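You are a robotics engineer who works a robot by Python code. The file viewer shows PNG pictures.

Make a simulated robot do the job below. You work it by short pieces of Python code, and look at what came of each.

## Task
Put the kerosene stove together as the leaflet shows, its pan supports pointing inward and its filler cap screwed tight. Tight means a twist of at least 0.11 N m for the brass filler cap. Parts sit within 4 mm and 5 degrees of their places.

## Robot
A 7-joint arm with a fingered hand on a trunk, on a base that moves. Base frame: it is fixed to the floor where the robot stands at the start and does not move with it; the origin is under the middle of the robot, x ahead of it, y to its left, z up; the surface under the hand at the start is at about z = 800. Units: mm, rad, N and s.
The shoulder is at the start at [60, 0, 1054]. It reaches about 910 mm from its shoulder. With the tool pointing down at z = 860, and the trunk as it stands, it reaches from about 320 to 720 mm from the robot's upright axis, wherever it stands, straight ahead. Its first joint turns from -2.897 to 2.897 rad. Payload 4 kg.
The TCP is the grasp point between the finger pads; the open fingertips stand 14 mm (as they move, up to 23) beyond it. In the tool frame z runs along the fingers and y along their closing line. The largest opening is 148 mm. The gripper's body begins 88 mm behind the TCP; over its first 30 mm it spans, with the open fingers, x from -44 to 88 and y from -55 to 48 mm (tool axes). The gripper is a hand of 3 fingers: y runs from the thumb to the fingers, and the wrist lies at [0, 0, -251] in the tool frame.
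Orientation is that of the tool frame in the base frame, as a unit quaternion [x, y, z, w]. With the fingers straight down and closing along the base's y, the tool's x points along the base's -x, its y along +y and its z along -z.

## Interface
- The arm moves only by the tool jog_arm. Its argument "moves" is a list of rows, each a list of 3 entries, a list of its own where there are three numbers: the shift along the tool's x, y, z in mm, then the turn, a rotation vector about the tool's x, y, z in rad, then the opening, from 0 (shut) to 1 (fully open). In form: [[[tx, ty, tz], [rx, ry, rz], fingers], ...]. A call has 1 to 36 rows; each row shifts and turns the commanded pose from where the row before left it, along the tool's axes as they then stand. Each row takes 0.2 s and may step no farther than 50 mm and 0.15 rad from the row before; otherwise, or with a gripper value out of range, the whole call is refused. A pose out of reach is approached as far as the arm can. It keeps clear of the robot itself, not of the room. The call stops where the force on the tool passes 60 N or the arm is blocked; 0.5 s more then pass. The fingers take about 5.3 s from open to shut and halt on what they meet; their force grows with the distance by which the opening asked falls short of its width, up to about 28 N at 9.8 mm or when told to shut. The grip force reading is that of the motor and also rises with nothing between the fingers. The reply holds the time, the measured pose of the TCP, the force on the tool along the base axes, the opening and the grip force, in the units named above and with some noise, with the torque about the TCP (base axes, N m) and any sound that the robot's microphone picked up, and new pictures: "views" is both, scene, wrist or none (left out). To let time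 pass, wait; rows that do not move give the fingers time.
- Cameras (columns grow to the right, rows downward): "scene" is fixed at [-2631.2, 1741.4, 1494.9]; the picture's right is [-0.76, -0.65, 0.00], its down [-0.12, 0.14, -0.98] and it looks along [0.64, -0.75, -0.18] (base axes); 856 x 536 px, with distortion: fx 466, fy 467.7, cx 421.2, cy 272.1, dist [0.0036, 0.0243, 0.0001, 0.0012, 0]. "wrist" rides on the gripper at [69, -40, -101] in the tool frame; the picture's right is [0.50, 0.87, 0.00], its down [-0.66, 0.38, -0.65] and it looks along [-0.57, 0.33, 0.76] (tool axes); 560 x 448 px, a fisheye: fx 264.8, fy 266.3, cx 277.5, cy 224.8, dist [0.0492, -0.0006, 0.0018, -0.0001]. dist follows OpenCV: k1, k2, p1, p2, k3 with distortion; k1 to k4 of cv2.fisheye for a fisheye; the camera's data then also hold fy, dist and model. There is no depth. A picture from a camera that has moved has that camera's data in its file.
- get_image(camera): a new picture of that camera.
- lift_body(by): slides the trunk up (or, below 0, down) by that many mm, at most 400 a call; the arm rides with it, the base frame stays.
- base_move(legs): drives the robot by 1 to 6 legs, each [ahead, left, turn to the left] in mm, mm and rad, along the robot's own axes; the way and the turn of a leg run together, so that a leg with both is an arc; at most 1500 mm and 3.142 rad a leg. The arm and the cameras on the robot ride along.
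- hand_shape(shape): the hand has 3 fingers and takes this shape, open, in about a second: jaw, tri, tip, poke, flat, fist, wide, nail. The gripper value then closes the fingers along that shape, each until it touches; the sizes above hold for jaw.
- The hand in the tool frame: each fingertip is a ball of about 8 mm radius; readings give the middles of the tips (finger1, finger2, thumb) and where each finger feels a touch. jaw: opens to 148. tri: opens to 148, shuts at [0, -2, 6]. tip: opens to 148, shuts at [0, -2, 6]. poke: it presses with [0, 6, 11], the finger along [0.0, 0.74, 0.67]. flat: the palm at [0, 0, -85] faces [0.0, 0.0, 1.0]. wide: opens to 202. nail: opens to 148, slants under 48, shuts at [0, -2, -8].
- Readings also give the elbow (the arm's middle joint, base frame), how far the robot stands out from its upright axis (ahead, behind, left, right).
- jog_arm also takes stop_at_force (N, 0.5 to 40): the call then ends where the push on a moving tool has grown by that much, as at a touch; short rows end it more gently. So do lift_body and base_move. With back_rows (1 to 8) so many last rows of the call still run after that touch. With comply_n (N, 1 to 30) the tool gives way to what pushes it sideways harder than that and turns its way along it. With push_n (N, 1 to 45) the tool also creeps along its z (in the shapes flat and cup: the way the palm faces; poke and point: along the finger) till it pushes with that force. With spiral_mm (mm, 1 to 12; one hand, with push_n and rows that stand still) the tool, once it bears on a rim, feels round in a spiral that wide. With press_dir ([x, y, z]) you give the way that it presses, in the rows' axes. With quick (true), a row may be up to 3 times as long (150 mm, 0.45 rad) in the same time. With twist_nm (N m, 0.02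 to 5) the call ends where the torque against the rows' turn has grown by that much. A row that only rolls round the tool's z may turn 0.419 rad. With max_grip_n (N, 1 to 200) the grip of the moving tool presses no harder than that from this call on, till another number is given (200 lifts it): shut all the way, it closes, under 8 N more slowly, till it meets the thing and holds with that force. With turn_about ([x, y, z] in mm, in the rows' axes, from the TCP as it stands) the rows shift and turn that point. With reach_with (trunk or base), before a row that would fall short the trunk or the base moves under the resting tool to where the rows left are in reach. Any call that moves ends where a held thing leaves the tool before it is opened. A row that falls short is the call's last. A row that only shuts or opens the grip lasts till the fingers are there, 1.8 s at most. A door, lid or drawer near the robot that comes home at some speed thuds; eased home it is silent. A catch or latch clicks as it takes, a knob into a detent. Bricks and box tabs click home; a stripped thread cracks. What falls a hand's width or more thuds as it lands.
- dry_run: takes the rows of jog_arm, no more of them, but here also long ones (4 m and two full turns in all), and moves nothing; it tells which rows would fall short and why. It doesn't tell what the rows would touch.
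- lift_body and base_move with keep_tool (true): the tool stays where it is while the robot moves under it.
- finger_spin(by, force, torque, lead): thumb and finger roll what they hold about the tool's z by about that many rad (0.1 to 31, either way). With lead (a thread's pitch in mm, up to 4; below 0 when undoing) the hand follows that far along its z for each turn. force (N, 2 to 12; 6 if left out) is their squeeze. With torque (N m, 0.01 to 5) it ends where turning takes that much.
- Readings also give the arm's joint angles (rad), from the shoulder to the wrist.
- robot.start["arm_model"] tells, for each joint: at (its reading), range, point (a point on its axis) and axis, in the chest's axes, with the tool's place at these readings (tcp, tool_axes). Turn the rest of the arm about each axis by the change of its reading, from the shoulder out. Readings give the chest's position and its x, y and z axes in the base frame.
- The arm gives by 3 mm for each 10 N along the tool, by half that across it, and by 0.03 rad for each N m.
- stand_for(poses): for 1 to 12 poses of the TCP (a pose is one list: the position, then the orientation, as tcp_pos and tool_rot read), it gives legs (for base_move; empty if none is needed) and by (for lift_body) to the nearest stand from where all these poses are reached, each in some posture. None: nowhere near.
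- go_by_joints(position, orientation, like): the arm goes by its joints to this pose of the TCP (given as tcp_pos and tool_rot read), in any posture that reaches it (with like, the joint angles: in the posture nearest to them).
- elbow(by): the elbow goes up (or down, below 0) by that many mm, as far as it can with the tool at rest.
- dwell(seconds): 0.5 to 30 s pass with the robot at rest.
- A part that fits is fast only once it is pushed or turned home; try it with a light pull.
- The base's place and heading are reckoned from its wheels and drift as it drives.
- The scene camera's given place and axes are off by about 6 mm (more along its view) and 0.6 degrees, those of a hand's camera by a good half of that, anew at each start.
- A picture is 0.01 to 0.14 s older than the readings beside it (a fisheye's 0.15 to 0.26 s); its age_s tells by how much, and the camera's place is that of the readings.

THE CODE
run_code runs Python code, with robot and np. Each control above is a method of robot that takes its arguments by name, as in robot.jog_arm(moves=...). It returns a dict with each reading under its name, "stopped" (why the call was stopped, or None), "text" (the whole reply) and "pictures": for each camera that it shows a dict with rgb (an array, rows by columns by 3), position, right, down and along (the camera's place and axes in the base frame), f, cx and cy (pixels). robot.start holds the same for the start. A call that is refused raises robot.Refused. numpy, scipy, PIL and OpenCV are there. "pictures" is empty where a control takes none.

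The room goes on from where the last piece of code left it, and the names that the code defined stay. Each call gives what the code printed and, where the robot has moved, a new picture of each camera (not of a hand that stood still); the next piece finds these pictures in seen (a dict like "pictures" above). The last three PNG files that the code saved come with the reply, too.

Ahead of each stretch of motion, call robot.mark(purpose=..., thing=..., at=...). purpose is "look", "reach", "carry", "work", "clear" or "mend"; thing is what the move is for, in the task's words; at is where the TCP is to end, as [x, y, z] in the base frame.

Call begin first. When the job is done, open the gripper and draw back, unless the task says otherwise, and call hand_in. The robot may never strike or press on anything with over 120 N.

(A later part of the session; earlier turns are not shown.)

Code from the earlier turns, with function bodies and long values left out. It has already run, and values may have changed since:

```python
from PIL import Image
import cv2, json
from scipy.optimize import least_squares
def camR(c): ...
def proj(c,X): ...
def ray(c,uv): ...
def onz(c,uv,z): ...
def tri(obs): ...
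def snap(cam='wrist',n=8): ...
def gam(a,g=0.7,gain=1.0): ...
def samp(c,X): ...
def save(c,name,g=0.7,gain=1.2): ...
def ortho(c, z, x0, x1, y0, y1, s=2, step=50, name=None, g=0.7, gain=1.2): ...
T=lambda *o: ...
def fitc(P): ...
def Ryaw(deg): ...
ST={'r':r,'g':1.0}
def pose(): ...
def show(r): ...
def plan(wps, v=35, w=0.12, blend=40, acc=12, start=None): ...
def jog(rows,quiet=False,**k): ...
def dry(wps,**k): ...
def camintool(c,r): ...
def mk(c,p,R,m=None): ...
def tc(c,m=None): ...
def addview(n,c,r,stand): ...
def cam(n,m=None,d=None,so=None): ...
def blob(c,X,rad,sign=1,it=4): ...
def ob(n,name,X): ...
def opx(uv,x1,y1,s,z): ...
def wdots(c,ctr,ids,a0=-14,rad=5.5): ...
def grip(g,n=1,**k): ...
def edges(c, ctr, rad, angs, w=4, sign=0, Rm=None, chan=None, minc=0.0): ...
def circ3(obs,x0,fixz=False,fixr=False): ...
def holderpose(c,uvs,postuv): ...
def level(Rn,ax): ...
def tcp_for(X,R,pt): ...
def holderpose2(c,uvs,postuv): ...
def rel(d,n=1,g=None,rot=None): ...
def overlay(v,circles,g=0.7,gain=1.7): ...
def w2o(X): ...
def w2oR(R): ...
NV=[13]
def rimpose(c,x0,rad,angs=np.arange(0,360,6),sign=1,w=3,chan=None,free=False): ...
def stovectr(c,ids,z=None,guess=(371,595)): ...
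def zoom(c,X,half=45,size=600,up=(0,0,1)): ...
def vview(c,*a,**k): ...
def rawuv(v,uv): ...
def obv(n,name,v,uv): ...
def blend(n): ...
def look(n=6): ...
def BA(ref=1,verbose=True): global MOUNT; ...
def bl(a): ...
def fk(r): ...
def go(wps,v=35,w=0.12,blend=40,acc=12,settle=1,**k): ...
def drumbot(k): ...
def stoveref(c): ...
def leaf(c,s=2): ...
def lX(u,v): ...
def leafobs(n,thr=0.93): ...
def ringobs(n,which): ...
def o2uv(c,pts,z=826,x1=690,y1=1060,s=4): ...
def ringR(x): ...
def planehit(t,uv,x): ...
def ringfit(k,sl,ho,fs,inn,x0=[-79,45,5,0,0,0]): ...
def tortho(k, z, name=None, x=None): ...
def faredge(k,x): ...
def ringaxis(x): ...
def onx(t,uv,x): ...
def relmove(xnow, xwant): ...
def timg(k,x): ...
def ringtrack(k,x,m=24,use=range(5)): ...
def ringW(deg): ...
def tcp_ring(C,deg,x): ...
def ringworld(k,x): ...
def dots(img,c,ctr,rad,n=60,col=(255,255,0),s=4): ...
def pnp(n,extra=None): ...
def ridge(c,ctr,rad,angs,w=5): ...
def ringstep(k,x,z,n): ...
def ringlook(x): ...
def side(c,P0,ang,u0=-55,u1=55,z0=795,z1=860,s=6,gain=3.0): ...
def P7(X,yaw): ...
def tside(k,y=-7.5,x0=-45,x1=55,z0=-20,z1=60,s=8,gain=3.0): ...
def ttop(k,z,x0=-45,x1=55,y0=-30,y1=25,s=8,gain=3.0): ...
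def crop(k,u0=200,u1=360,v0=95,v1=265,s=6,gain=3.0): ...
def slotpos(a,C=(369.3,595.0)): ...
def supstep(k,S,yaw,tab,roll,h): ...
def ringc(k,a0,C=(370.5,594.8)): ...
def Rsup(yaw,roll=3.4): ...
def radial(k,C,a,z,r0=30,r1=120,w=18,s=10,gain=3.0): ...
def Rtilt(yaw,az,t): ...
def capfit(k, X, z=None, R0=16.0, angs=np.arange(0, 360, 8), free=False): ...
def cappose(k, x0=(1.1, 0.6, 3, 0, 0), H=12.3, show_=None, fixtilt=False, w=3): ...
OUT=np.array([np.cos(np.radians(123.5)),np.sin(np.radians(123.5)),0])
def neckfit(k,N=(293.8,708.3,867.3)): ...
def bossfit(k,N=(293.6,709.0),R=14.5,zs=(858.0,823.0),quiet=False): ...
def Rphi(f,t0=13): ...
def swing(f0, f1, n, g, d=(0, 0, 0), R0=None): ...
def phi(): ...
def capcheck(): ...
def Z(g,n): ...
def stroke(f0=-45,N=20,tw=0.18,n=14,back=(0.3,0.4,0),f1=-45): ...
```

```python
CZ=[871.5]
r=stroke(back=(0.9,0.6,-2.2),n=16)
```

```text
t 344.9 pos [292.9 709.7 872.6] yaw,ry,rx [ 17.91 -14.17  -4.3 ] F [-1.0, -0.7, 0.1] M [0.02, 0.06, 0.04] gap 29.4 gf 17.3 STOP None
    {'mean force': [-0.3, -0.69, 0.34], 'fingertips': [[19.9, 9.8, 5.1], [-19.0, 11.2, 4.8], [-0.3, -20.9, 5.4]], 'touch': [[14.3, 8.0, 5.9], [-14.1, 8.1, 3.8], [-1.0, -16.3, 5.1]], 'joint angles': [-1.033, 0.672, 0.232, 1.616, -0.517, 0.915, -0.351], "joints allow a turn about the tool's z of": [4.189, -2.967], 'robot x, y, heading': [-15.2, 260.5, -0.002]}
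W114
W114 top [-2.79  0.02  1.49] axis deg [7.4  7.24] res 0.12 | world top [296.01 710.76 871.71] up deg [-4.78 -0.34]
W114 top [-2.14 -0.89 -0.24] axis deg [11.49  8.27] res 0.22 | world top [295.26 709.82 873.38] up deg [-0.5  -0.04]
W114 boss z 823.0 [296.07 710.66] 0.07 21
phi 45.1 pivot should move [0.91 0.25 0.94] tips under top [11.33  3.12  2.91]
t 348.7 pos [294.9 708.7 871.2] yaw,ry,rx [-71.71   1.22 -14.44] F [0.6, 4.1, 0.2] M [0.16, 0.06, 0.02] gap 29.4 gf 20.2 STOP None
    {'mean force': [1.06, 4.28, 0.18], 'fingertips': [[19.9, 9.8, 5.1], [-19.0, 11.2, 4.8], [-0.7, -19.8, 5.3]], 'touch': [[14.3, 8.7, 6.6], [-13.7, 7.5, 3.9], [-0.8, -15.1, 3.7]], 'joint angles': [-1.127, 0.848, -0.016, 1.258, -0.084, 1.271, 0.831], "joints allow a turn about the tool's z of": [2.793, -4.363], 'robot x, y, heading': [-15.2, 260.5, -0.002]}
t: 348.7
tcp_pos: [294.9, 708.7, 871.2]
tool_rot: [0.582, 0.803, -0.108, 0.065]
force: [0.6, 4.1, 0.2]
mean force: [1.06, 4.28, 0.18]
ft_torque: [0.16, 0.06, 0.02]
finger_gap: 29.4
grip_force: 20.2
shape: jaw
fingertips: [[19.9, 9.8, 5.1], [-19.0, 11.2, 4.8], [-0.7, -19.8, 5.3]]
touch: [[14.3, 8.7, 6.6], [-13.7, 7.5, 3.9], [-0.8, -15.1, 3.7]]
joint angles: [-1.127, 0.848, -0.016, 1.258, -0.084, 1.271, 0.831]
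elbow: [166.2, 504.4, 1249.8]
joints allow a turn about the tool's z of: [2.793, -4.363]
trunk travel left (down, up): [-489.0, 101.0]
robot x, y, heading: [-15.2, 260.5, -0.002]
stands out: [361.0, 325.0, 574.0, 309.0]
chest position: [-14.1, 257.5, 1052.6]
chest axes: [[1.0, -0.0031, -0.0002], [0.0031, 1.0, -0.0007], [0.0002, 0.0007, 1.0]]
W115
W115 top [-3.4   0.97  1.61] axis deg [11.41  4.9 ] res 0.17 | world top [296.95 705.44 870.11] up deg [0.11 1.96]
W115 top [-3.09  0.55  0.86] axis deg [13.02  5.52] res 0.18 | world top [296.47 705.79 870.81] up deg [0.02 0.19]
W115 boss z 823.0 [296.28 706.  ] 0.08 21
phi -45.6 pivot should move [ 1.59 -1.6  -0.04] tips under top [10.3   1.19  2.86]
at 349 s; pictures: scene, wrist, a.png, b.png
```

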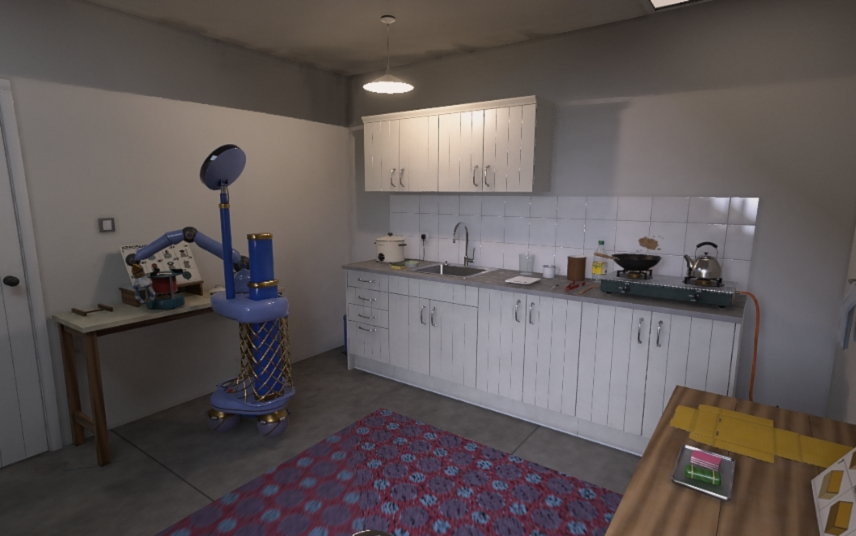

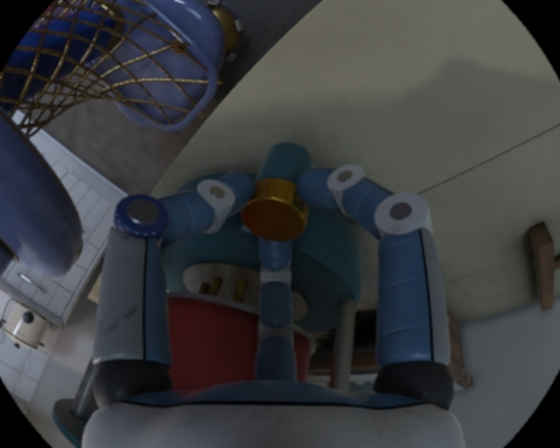

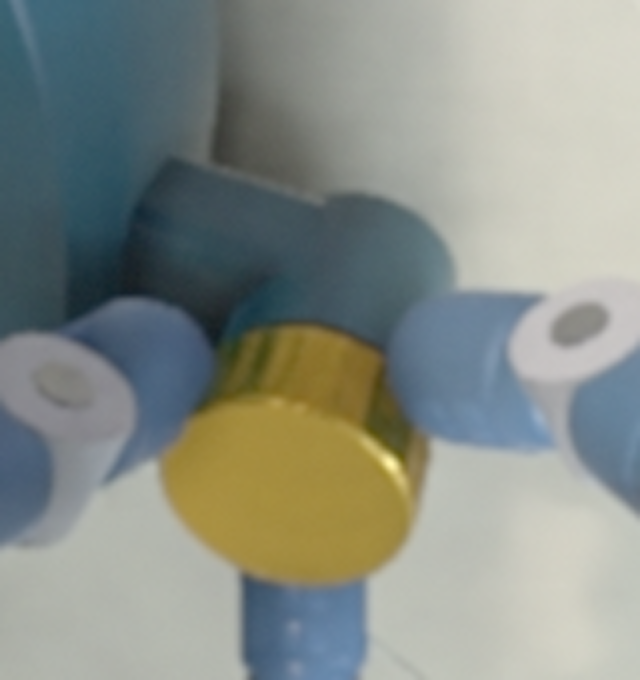

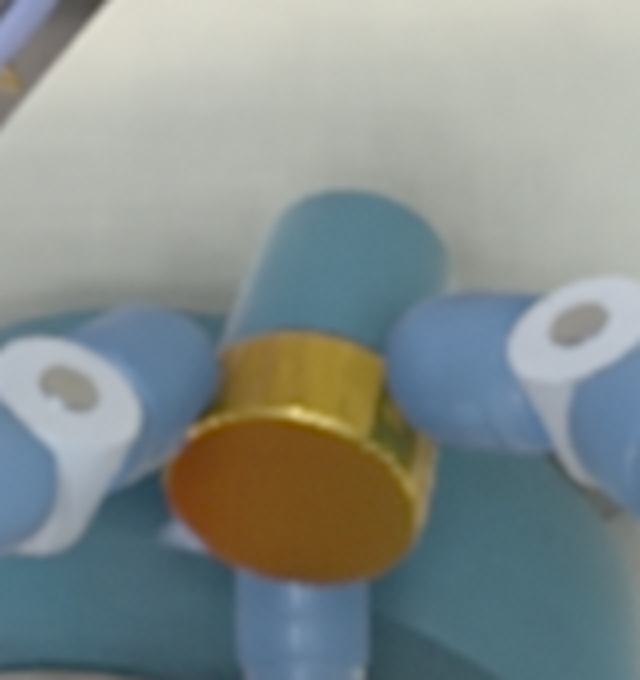

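```python
def stroke(f0=-45,N=20,tw=0.18,n=16,back=(0.3,0.4,0),f1=-45):
    grip(0.265,1,quiet=True)
    r=jog(swing(f0,45,max(2,int(np.ceil(abs(45-f0)/8.2))),0.265,back)+Z(0.265,1),stop_at_force=6,quiet=True)
    if r['stopped']: show(r); return r
    r=grip(0.0,3,max_grip_n=N); capcheck(); Image.fromarray(crop('W%d'%(NV[0]-1),gain=2.0,s=4)).save('a.png')
    r=jog(swing(45,f1,n,0.0,np.array([-0.6,-0.3,-0.7])*(45-f1)/90)+Z(0.0,2),twist_nm=tw,stop_at_force=10); print(r['text'])
    capcheck(); return r
CZ=[870.8]
r=stroke(back=(0.9,0.2,-0.1))
```

```text
t 354.9 pos [293.  710.3 872.3] yaw,ry,rx [ 18.   -14.35  -4.62] F [-0.1, -1.0, 0.3] M [0.03, 0.07, 0.0] gap 27.9 gf 15.3 STOP None
    {'mean force': [-0.14, -0.3, 0.28], 'fingertips': [[18.0, 10.7, 4.6], [-18.8, 11.3, 5.0], [-0.3, -20.5, 6.2]], 'touch': [[14.1, 7.8, 6.5], [-13.6, 8.5, 5.4], [0.4, -15.9, 4.9]], 'joint angles': [-1.03, 0.674, 0.241, 1.614, -0.525, 0.923, -0.346], "joints allow a turn about the tool's z of": [4.189, -2.967], 'robot x, y, heading': [-15.2, 260.5, -0.002]}
W116
W116 top [-2.9   0.29  2.27] axis deg [7.8  7.66] res 0.11 | world top [296.28 710.31 870.46] up deg [-4.44 -0.3 ]
W116 top [-2.3  -0.62  0.6 ] axis deg [11.72  8.63] res 0.2 | world top [295.58 709.38 872.08] up deg [-0.33  0.01]
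W116 boss z 823.0 [296.01 710.  ] 0.03 21
phi 45.3 pivot should move [1.16 0.53 0.11] tips under top [9.84 2.6  2.79]
t 358.7 pos [292.1 709.4 871. ] yaw,ry,rx [-71.81   1.19 -14.18] F [0.7, -0.7, 0.1] M [0.18, 0.07, 0.03] gap 27.9 gf 19.9 STOP None
    {'mean force': [0.66, -0.59, 0.41], 'fingertips': [[18.0, 10.7, 4.6], [-18.8, 11.3, 5.0], [0.2, -20.3, 5.2]], 'touch': [[13.6, 8.4, 6.1], [-15.6, 8.9, 4.1], [0.2, -15.3, 4.7]], 'joint angles': [-1.122, 0.845, -0.007, 1.264, -0.089, 1.265, 0.836], "joints allow a turn about the tool's z of": [2.793, -4.363], 'robot x, y, heading': [-15.2, 260.5, -0.002]}
t: 358.7
tcp_pos: [292.1, 709.4, 871.0]
tool_rot: [0.583, 0.803, -0.106, 0.064]
force: [0.7, -0.7, 0.1]
mean force: [0.66, -0.59, 0.41]
ft_torque: [0.18, 0.07, 0.03]
finger_gap: 27.9
grip_force: 19.9
shape: jaw
fingertips: [[18.0, 10.7, 4.6], [-18.8, 11.3, 5.0], [0.2, -20.3, 5.2]]
touch: [[13.6, 8.4, 6.1], [-15.6, 8.9, 4.1], [0.2, -15.3, 4.7]]
joint angles: [-1.122, 0.845, -0.007, 1.264, -0.089, 1.265, 0.836]
elbow: [167.7, 503.6, 1250.5]
joints allow a turn about the tool's z of: [2.793, -4.363]
trunk travel left (down, up): [-488.0, 102.0]
robot x, y, heading: [-15.2, 260.5, -0.002]
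stands out: [361.0, 325.0, 572.0, 309.0]
chest position: [-14.1, 257.1, 1052.6]
chest axes: [[1.0, -0.0031, -0.0002], [0.0031, 1.0, -0.0003], [0.0002, 0.0003, 1.0]]
W117
W117 top [-3.52  1.55  2.39] axis deg [11.94  4.37] res 0.17 | world top [295.8  706.15 869.68] up deg [0.74 1.35]
W117 top [-3.47  1.28  2.12] axis deg [12.81  5.4 ] res 0.15 | world top [295.54 706.19 869.96] up deg [0.04 0.17]
W117 boss z 823.0 [294.94 706.95] 0.07 21
phi -45.7 pivot should move [ 2.37 -2.06 -1.25] tips under top [8.16 0.29 1.75]
at 359 s; pictures: scene, wrist, a.png, b.png
```

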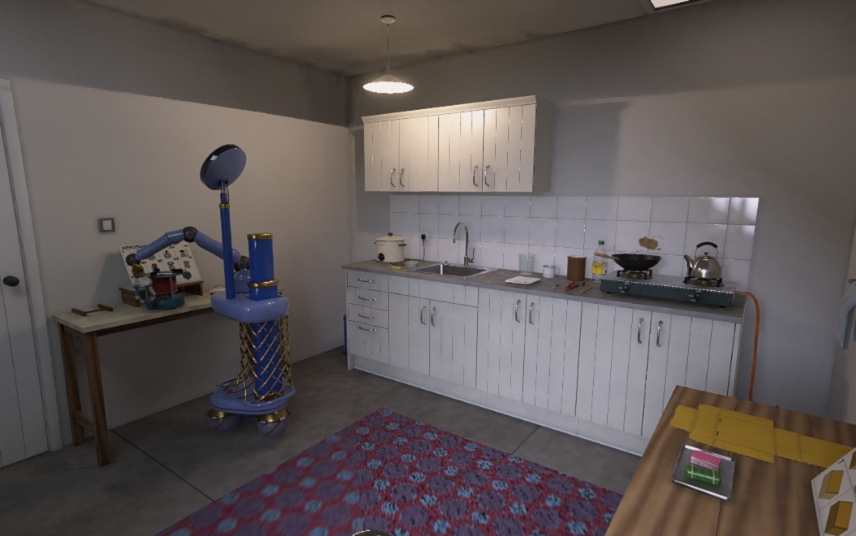

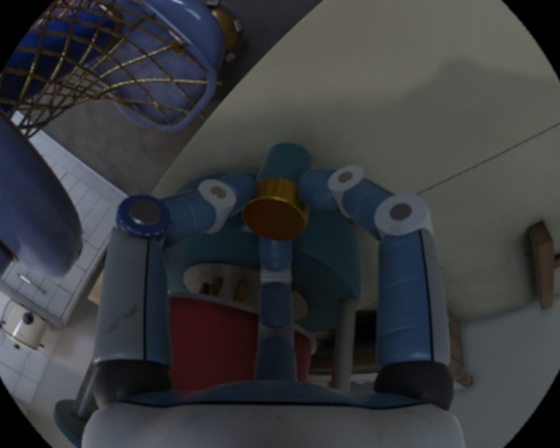

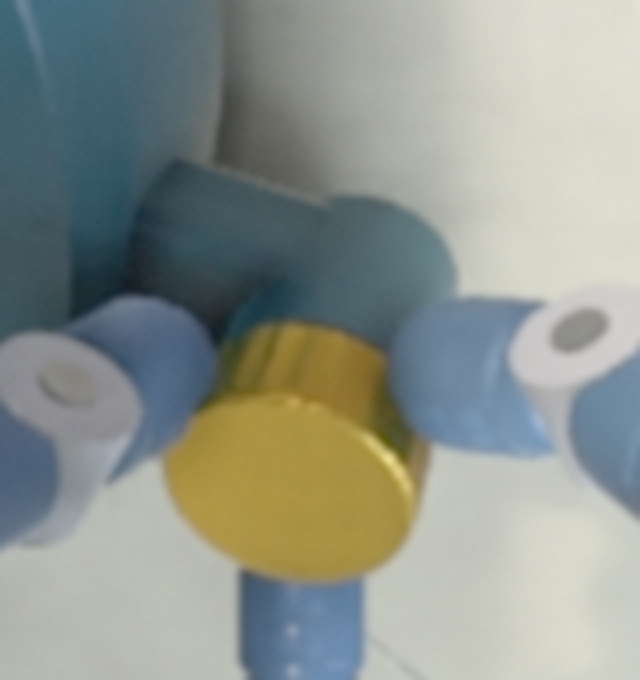

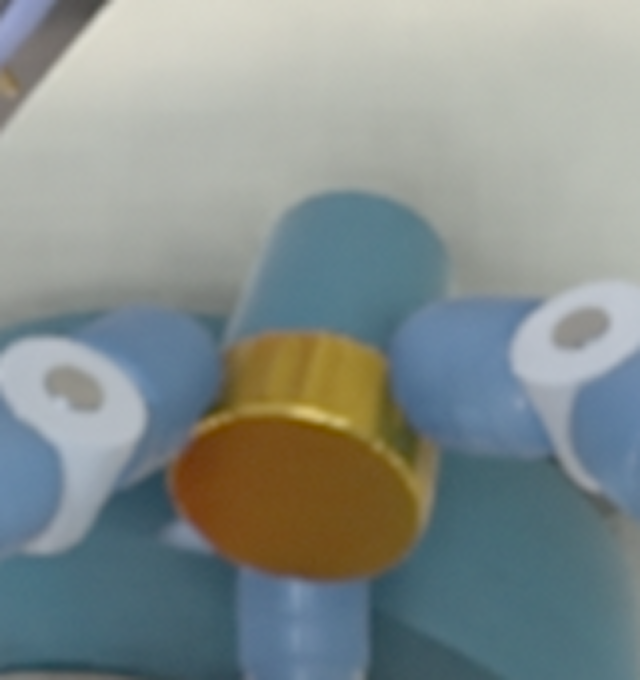

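```python
CZ=[870.2]
r=stroke(back=(2.0,-0.2,-0.7))
```

```text
t 364.5 pos [293.7 707.1 870.4] yaw,ry,rx [ 18.02 -14.08  -4.42] F [-0.9, -0.8, 0.2] M [0.0, 0.03, 0.02] gap 26.9 gf 14.0 STOP None
    {'mean force': [-0.7, -0.47, -0.22], 'fingertips': [[19.4, 10.9, 6.2], [-18.1, 10.8, 5.1], [-0.3, -20.4, 4.3]], 'touch': [[14.7, 9.0, 6.3], [-13.8, 8.9, 4.9], [-0.3, -15.1, 4.8]], 'joint angles': [-1.018, 0.675, 0.251, 1.618, -0.529, 0.918, -0.349], "joints allow a turn about the tool's z of": [4.189, -2.967], 'robot x, y, heading': [-15.2, 260.5, -0.002]}
W118
W118 top [-2.6   1.23  0.75] axis deg [8.68 7.07] res 0.1 | world top [296.41 709.3  870.23] up deg [-3.55  0.37]
W118 top [-2.28  0.52 -0.34] axis deg [11.6   8.39] res 0.18 | world top [296.07 708.6  871.32] up deg [-0.28  0.04]
W118 boss z 823.0 [296.16 708.78] 0.07 21
phi 45.3 pivot should move [0.6  1.64 0.85] tips under top [12.34  3.51  1.78]
t 368.2 pos [292.7 709.8 870.5] yaw,ry,rx [-71.7    1.29 -14.53] F [-4.1, -0.6, -0.4] M [0.04, 0.09, 0.03] gap 26.2 gf 19.9 STOP None
    {'mean force': [-3.55, -0.09, -0.28], 'fingertips': [[18.5, 10.4, 5.2], [-20.2, 9.7, 6.5], [-0.7, -19.0, 5.5]], 'touch': [[14.3, 8.4, 5.7], [-15.1, 7.9, 4.8], [-0.5, -15.1, 4.8]], 'joint angles': [-1.119, 0.85, 0.002, 1.258, -0.096, 1.269, 0.838], "joints allow a turn about the tool's z of": [2.793, -4.363], 'robot x, y, heading': [-15.2, 260.5, -0.002]}
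t: 368.2
tcp_pos: [292.7, 709.8, 870.5]
tool_rot: [0.582, 0.803, -0.109, 0.065]
force: [-4.1, -0.6, -0.4]
mean force: [-3.55, -0.09, -0.28]
ft_torque: [0.04, 0.09, 0.03]
finger_gap: 26.2
grip_force: 19.9
shape: jaw
fingertips: [[18.5, 10.4, 5.2], [-20.2, 9.7, 6.5], [-0.7, -19.0, 5.5]]
touch: [[14.3, 8.4, 5.7], [-15.1, 7.9, 4.8], [-0.5, -15.1, 4.8]]
joint angles: [-1.119, 0.85, 0.002, 1.258, -0.096, 1.269, 0.838]
elbow: [167.6, 506.8, 1247.4]
joints allow a turn about the tool's z of: [2.793, -4.363]
trunk travel left (down, up): [-488.0, 102.0]
robot x, y, heading: [-15.2, 260.5, -0.002]
stands out: [360.0, 325.0, 573.0, 309.0]
chest position: [-14.5, 257.1, 1052.5]
chest axes: [[1.0, -0.003, 0.0002], [0.003, 1.0, -0.0003], [-0.0002, 0.0003, 1.0]]
W119
W119 top [-3.87  1.33  0.92] axis deg [12.9  5.2] res 0.14 | world top [295.7  705.99 869.92] up deg [0.35 0.42]
W119 top [-3.78  1.22  0.78] axis deg [13.04  5.58] res 0.13 | world top [295.58 706.07 870.05] up deg [0.03 0.16]
W119 boss z 823.0 [295.4 706.5] 0.09 21
phi -45.6 pivot should move [ 2.45 -2.02  0.13] tips under top [10.31  2.6   3.28]
at 368 s; pictures: scene, wrist, a.png, b.png
```

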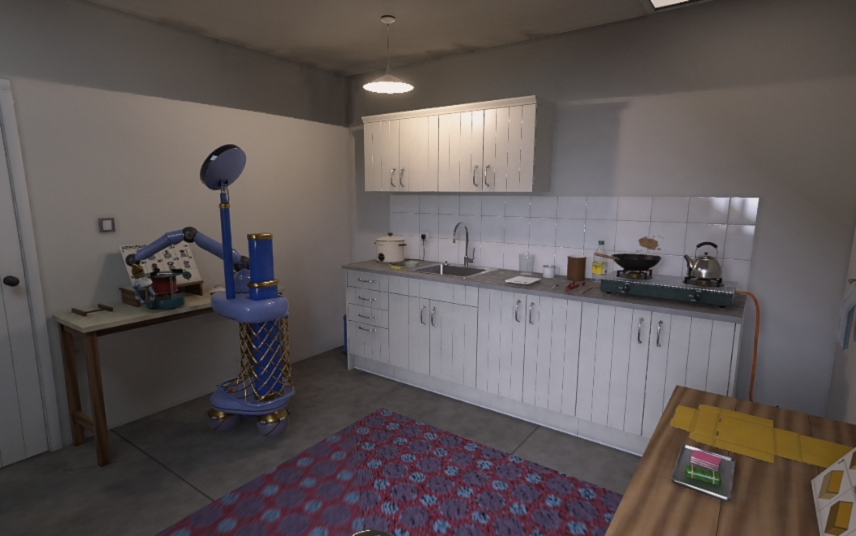

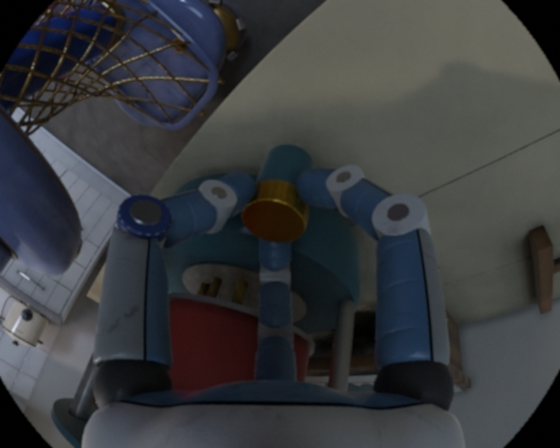

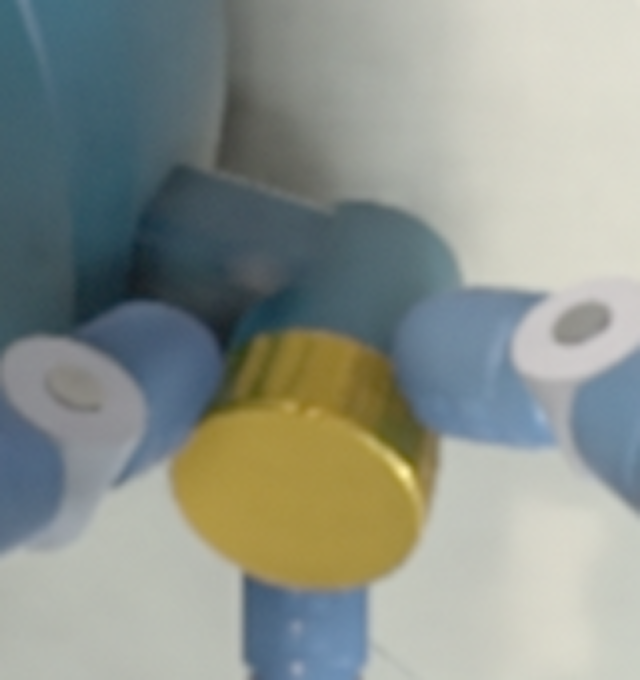

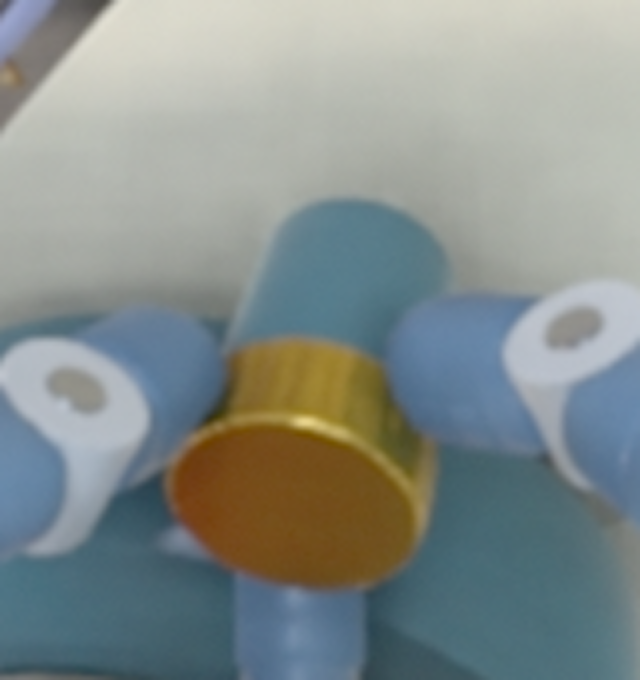

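```python
def capbottom(k):
    c=cam(k); B=bossfit(k,(295.5,708),zs=(823.0,),quiet=True)[0]; v=c['position'][:2]-B; a0=np.degrees(np.arctan2(v[1],v[0]))
    c2=dict(c); I=c['rgb'].astype(np.float32); c2['rgb']=np.repeat((I[...,0]*1.0-0.3*I[...,2])[...,None]+40,3,2)
    E=edges(c2,[*B,860],16,a0+np.arange(-25,26,3),w=4,sign=-1)
    return least_squares(lambda z:np.array([np.linalg.norm(onz(c,e,z[0])[:2]-B) for e in E])-16,[860.],loss='soft_l1',f_scale=0.1).x[0]
print('before stroke',[round(capbottom('W%d'%i),2) for i in range(106,NV[0],2)])
print('after stroke ',[round(capbottom('W%d'%i),2) for i in range(107,NV[0],2)])
print(robot.get_image(camera='wrist')['text'])
```

```text
before stroke [np.float64(860.41), np.float64(860.09), np.float64(859.61), np.float64(859.15), np.float64(858.91), np.float64(858.18), np.float64(857.69)]
after stroke  [np.float64(860.11), np.float64(859.85), np.float64(859.28), np.float64(858.76), np.float64(858.11), np.float64(857.84), np.float64(823.08)]
taken
at 368 s; pictures: none, as the robot has not moved
```

```python
CZ=[869.7]
r=stroke(back=(0.9,0.9,0.4))
```

```text
t 374.0 pos [295.4 708.9 870.7] yaw,ry,rx [ 18.05 -14.05  -4.19] F [2.2, -0.4, 0.6] M [-0.01, 0.04, -0.01] gap 27.1 gf 13.5 STOP None
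    {'mean force': [0.98, -0.17, 0.11], 'fingertips': [[20.0, 11.5, 4.7], [-16.9, 9.7, 5.8], [-0.1, -20.5, 6.4]], 'touch': [[16.2, 8.7, 6.1], [-11.8, 7.8, 4.4], [0.0, -16.5, 4.0]], 'joint angles': [-1.012, 0.679, 0.257, 1.613, -0.534, 0.92, -0.346], "joints allow a turn about the tool's z of": [4.189, -2.967], 'robot x, y, heading': [-15.1, 260.5, -0.002]}
W120
W120 top [-0.9   0.5   1.36] axis deg [8.16 6.78] res 0.12 | world top [295.87 710.1  869.78] up deg [-4.1   0.32]
W120 top [-0.46 -0.34  0.03] axis deg [11.63  8.21] res 0.19 | world top [295.39 709.26 871.1 ] up deg [-0.27  0.05]
W120 boss z 823.0 [295.53 709.71] 0.05 21
phi 45.2 pivot should move [-0.73  0.2   0.25] tips under top [10.48  3.64  3.3 ]
t 378.2 pos [295.6 706.3 870.5] yaw,ry,rx [-70.95   1.41 -14.24] F [0.3, -2.6, 0.8] M [0.14, 0.11, 0.2] gap 26.4 gf 20.0 STOP stopped in row 17: the torque grew by the amount asked; the commanded pose is now the measured one
    {'fingertips': [[20.9, 9.8, 4.9], [-16.2, 10.3, 5.9], [-0.1, -20.5, 6.4]], 'touch': [[16.3, 7.7, 6.3], [-12.2, 7.4, 4.0], [0.8, -16.4, 5.1]], 'joint angles': [-1.105, 0.846, 0.012, 1.265, -0.099, 1.264, 0.822], "joints allow a turn about the tool's z of": [2.793, -4.363], 'robot x, y, heading': [-15.2, 260.6, -0.002], 'stopped in row 17': 'the torque grew by the amount asked; the commanded pose is now the measured one'}
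t: 378.2
tcp_pos: [295.6, 706.3, 870.5]
tool_rot: [0.577, 0.807, -0.108, 0.062]
force: [0.3, -2.6, 0.8]
ft_torque: [0.14, 0.11, 0.2]
finger_gap: 26.4
grip_force: 20.0
shape: jaw
fingertips: [[20.9, 9.8, 4.9], [-16.2, 10.3, 5.9], [-0.1, -20.5, 6.4]]
touch: [[16.3, 7.7, 6.3], [-12.2, 7.4, 4.0], [0.8, -16.4, 5.1]]
joint angles: [-1.105, 0.846, 0.012, 1.265, -0.099, 1.264, 0.822]
elbow: [169.1, 503.1, 1244.2]
joints allow a turn about the tool's z of: [2.793, -4.363]
trunk travel left (down, up): [-488.0, 102.0]
robot x, y, heading: [-15.2, 260.6, -0.002]
stands out: [364.0, 325.0, 570.0, 309.0]
chest position: [-14.2, 256.8, 1052.6]
chest axes: [[1.0, -0.003, -0.0001], [0.003, 1.0, 0.0001], [0.0001, -0.0001, 1.0]]
stopped in row 17: the torque grew by the amount asked; the commanded pose is now the measured one
W121
W121 top [10.37 -4.8  -3.15] axis deg [-36.86  18.34] res 0.18 | world top [287.57 715.6  872.24] up deg [-28.31  37.92]
W121 top [ 6.86 -2.89  2.58] axis deg [12.6   5.88] res 0.73 | world top [290.36 711.56 867.27] up deg [0.   0.18]
W121 boss z 823.0 [295.44 705.91] 0.09 21
phi -44.8 pivot should move [-4.9   6.04 -3.59] tips under top [ 6.69 -0.55  0.33]
at 378 s; pictures: scene, wrist, a.png, b.png
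```

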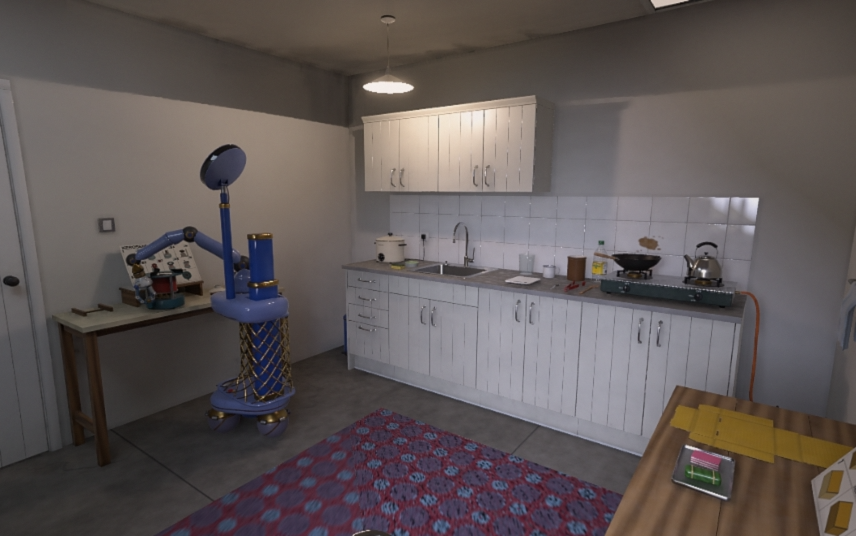

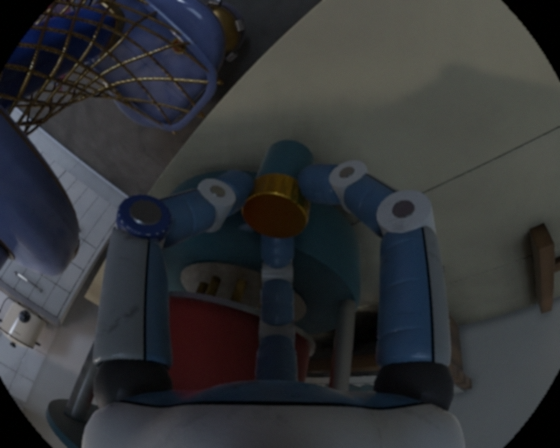

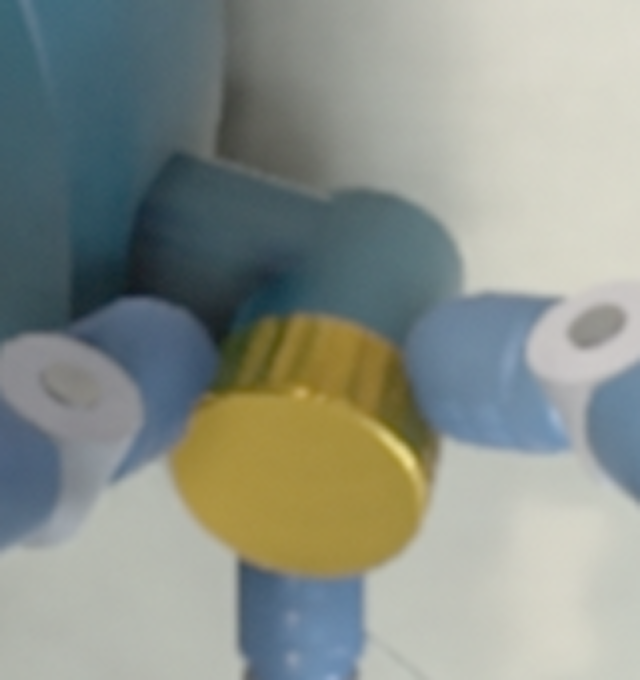

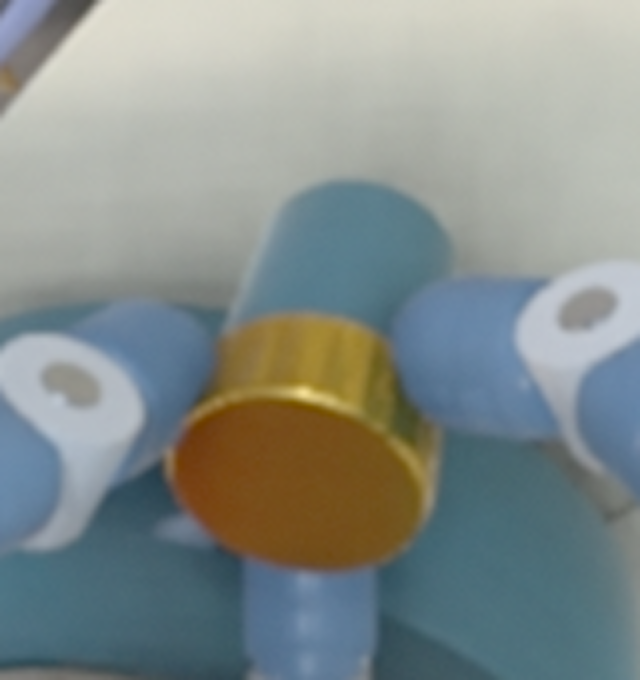

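```python
for i in range(3):
    r=robot.dwell(seconds=0.5); ST['r']=r; print(r['ft_torque'],r.get('mean force'),r['touch'],r['fingertips'])
k,c=look(); x=cappose(k,(-1.5,0.3,2,-0.1,0.22),w=2.5); x=cappose(k,[*x[:3],-0.1,0.222],fixtilt=True,w=2.5); print(bossfit(k,(295.5,707),zs=(823.0,)), (c['p']+c['R'].apply(r['fingertips'])), c['p']+c['R'].apply(r['touch']), capbottom(k))
```

```text
[0.13, 0.14, 0.18] [0.28, -2.96, 0.2] [[17.8, 8.0, 6.1], [-12.3, 8.1, 4.0], [1.5, -16.0, 4.8]] [[20.9, 9.8, 4.9], [-16.2, 10.3, 5.9], [-0.1, -20.5, 6.4]]
[0.11, 0.16, 0.24] [-0.17, -2.33, 0.02] [[15.7, 7.9, 6.8], [-12.6, 7.5, 4.1], [0.5, -15.6, 5.0]] [[19.6, 10.4, 5.5], [-16.5, 9.5, 3.8], [-0.1, -20.5, 6.4]]
[0.12, 0.14, 0.2] [-0.43, -2.34, -0.3] [[16.2, 8.2, 5.7], [-12.0, 6.7, 4.8], [1.2, -15.9, 4.8]] [[19.6, 10.4, 5.5], [-16.5, 9.5, 3.8], [-0.1, -20.5, 6.4]]
W122
W122 top [-0.69 -0.11  0.61] axis deg [12.3   4.52] res 0.13 | world top [295.67 705.97 870.36] up deg [1.22 0.81]
W122 top [-0.81 -0.27  0.7 ] axis deg [12.59  5.64] res 0.15 | world top [295.56 705.79 870.32] up deg [0.26 0.15]
W122 boss z 823.0 [295.61 705.73] 0.07 21
[[295.61 705.73]] [[298.78 726.71 860.05]
 [309.87 693.7  869.76]
 [276.08 698.71 866.73]] [[297.82 722.85 860.84]
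 [305.72 696.71 868.09]
 [280.04 701.74 867.51]] 857.0035257916508
at 380 s; pictures: scene, wrist
```

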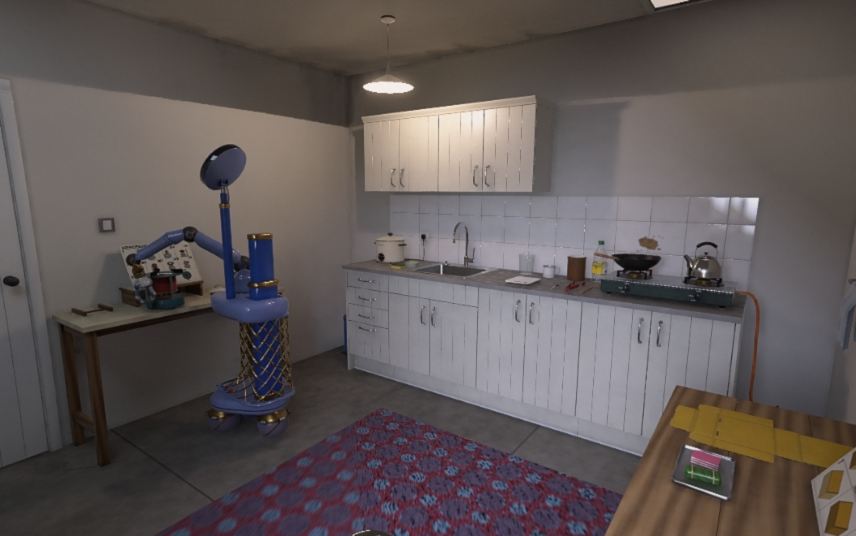

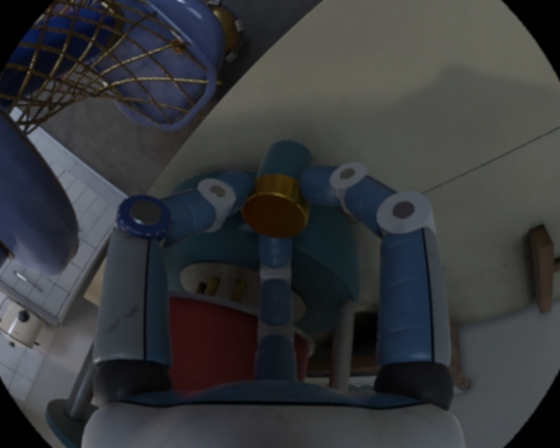

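```python
robot.mark(purpose='clear',thing='brass filler cap',at=[280,730,1135])
grip(0.3,1,quiet=True)
p,R=pose()
wps=[(p+6*OUT+[0,0,18],None,0.3),(p+50*OUT+[0,0,70],Rtilt(-78,110,10),0.3),(p+66*OUT+[0,0,170],Ryaw(-86.5),0.42),((280,730,1135),Ryaw(-86.5),0.62)]
dry(wps)
r=go(wps,v=28,blend=12,acc=6,settle=3)
k,c=look(10); print(leafobs(k,0.88)); c=pnp(k)
Image.fromarray(np.hstack([ortho(c,1001.3,240,500,465,725,s=3,step=20,gain=2.2),ortho(c,1027.5,240,500,465,725,s=3,step=20,gain=2.2)])).save('a.png')
Image.fromarray(gam(zoom(c,np.array([350,625,950.]),150,900)['rgb'],0.7,2.2)).save('b.png')
sc=snap('scene',10); Image.fromarray(cv2.resize(gam(sc['rgb'],0.7,1.9)[230:330,60:300],None,fx=6,fy=6,interpolation=cv2.INTER_CUBIC)).save('c.png')
```

```text
every row is in reach
fingertips at the last pose, as now bent (base frame): [[296.0, 759.0, 1129.0], [298.0, 706.0, 1130.0], [252.0, 729.0, 1129.0]]
t 384.8 pos [ 281.3  729.2 1135.2] yaw,ry,rx [-86.68   0.32  -0.01] F [0.2, -1.1, 0.4] M [-0.01, 0.02, 0.03] gap 91.6 gf 0.0 STOP None
    {'mean force': [0.07, -0.19, -0.11], 'fingertips': [[46.2, 26.7, 5.5], [-46.3, 26.9, 6.0], [0.0, -53.7, 6.7]], 'joint angles': [-1.11, 0.564, -0.003, 0.906, 0.007, 1.674, 1.047], "joints allow a turn about the tool's z of": [2.094, -4.363], 'robot x, y, heading': [-15.2, 260.5, -0.002]}
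W123
[1, 3, 4, 5, 6, 8, 12, 13, 21, 22]
d [0.32 1.13 0.2 ] [ 0.   -0.01  0.03] n 10 rms 0.1
at 385 s; pictures: scene, wrist, a.png, b.png, c.png
```

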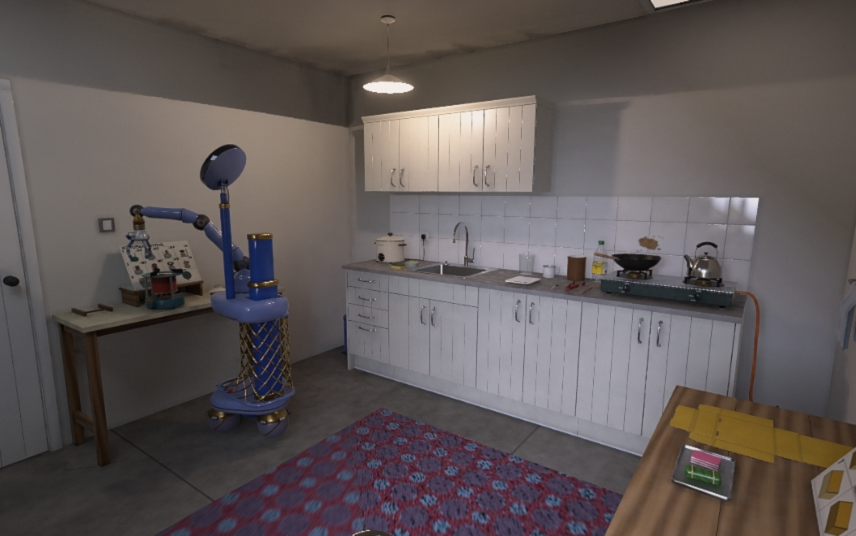

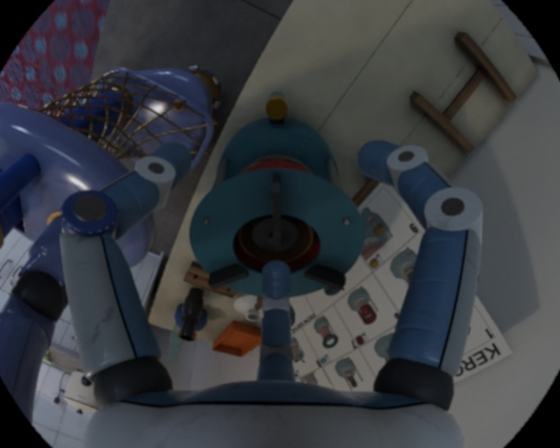

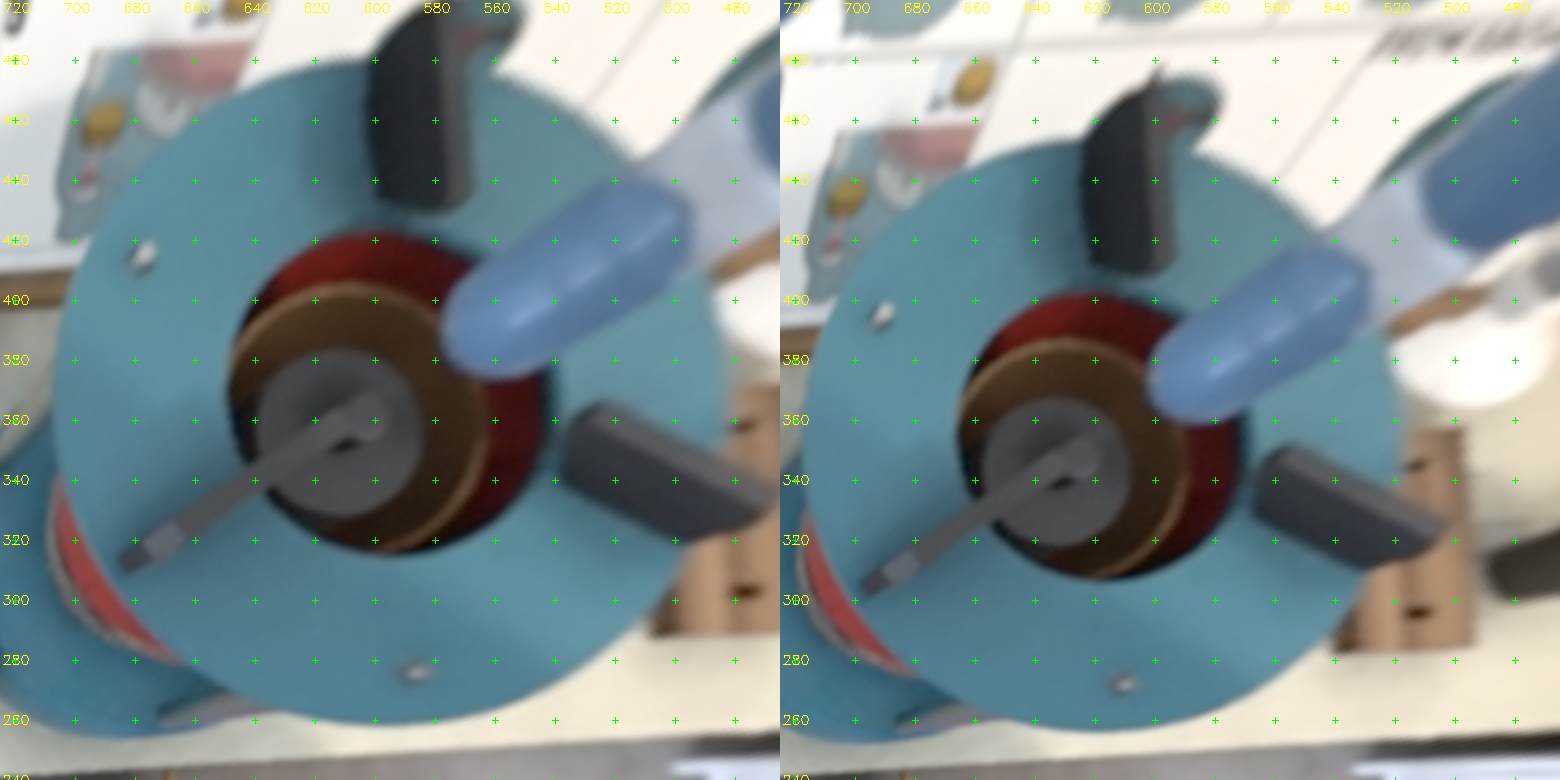

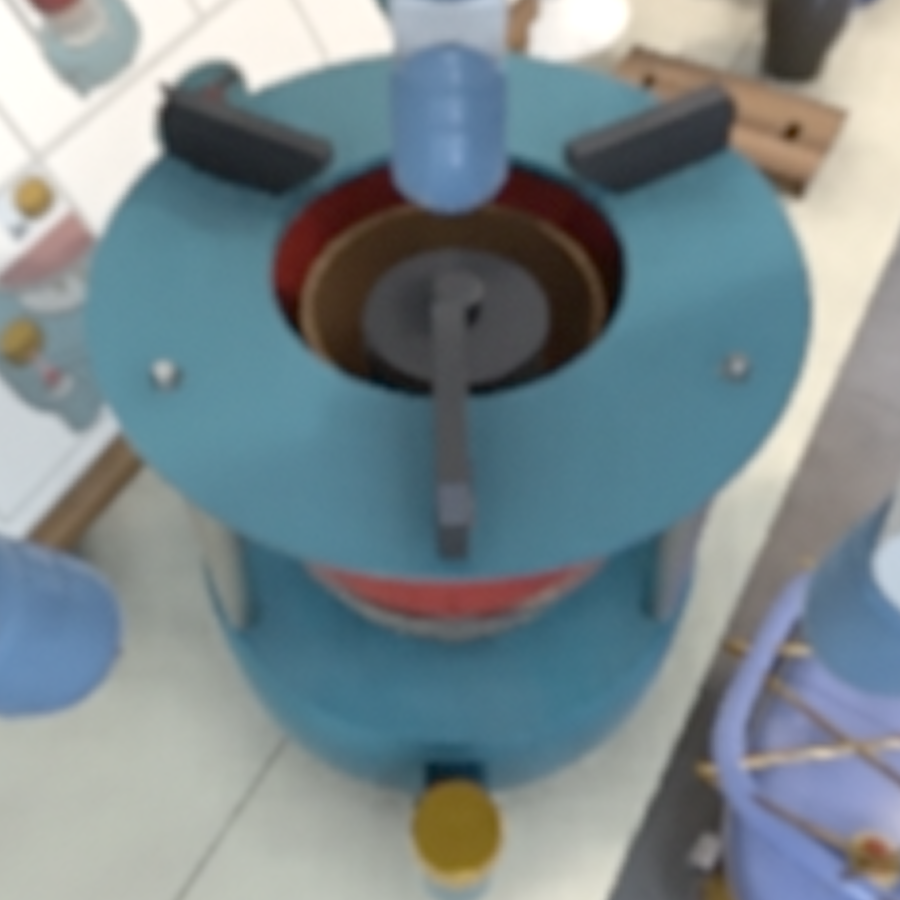

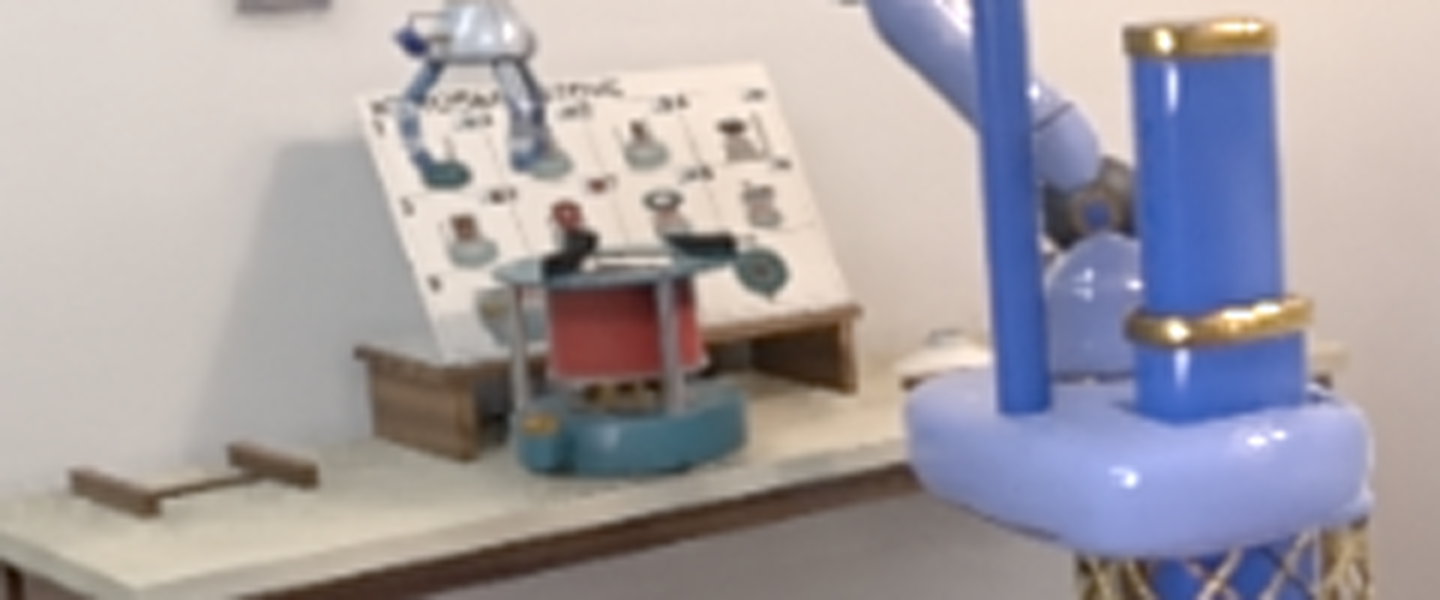

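Request:
hand_in()

```text
Handed in.
```

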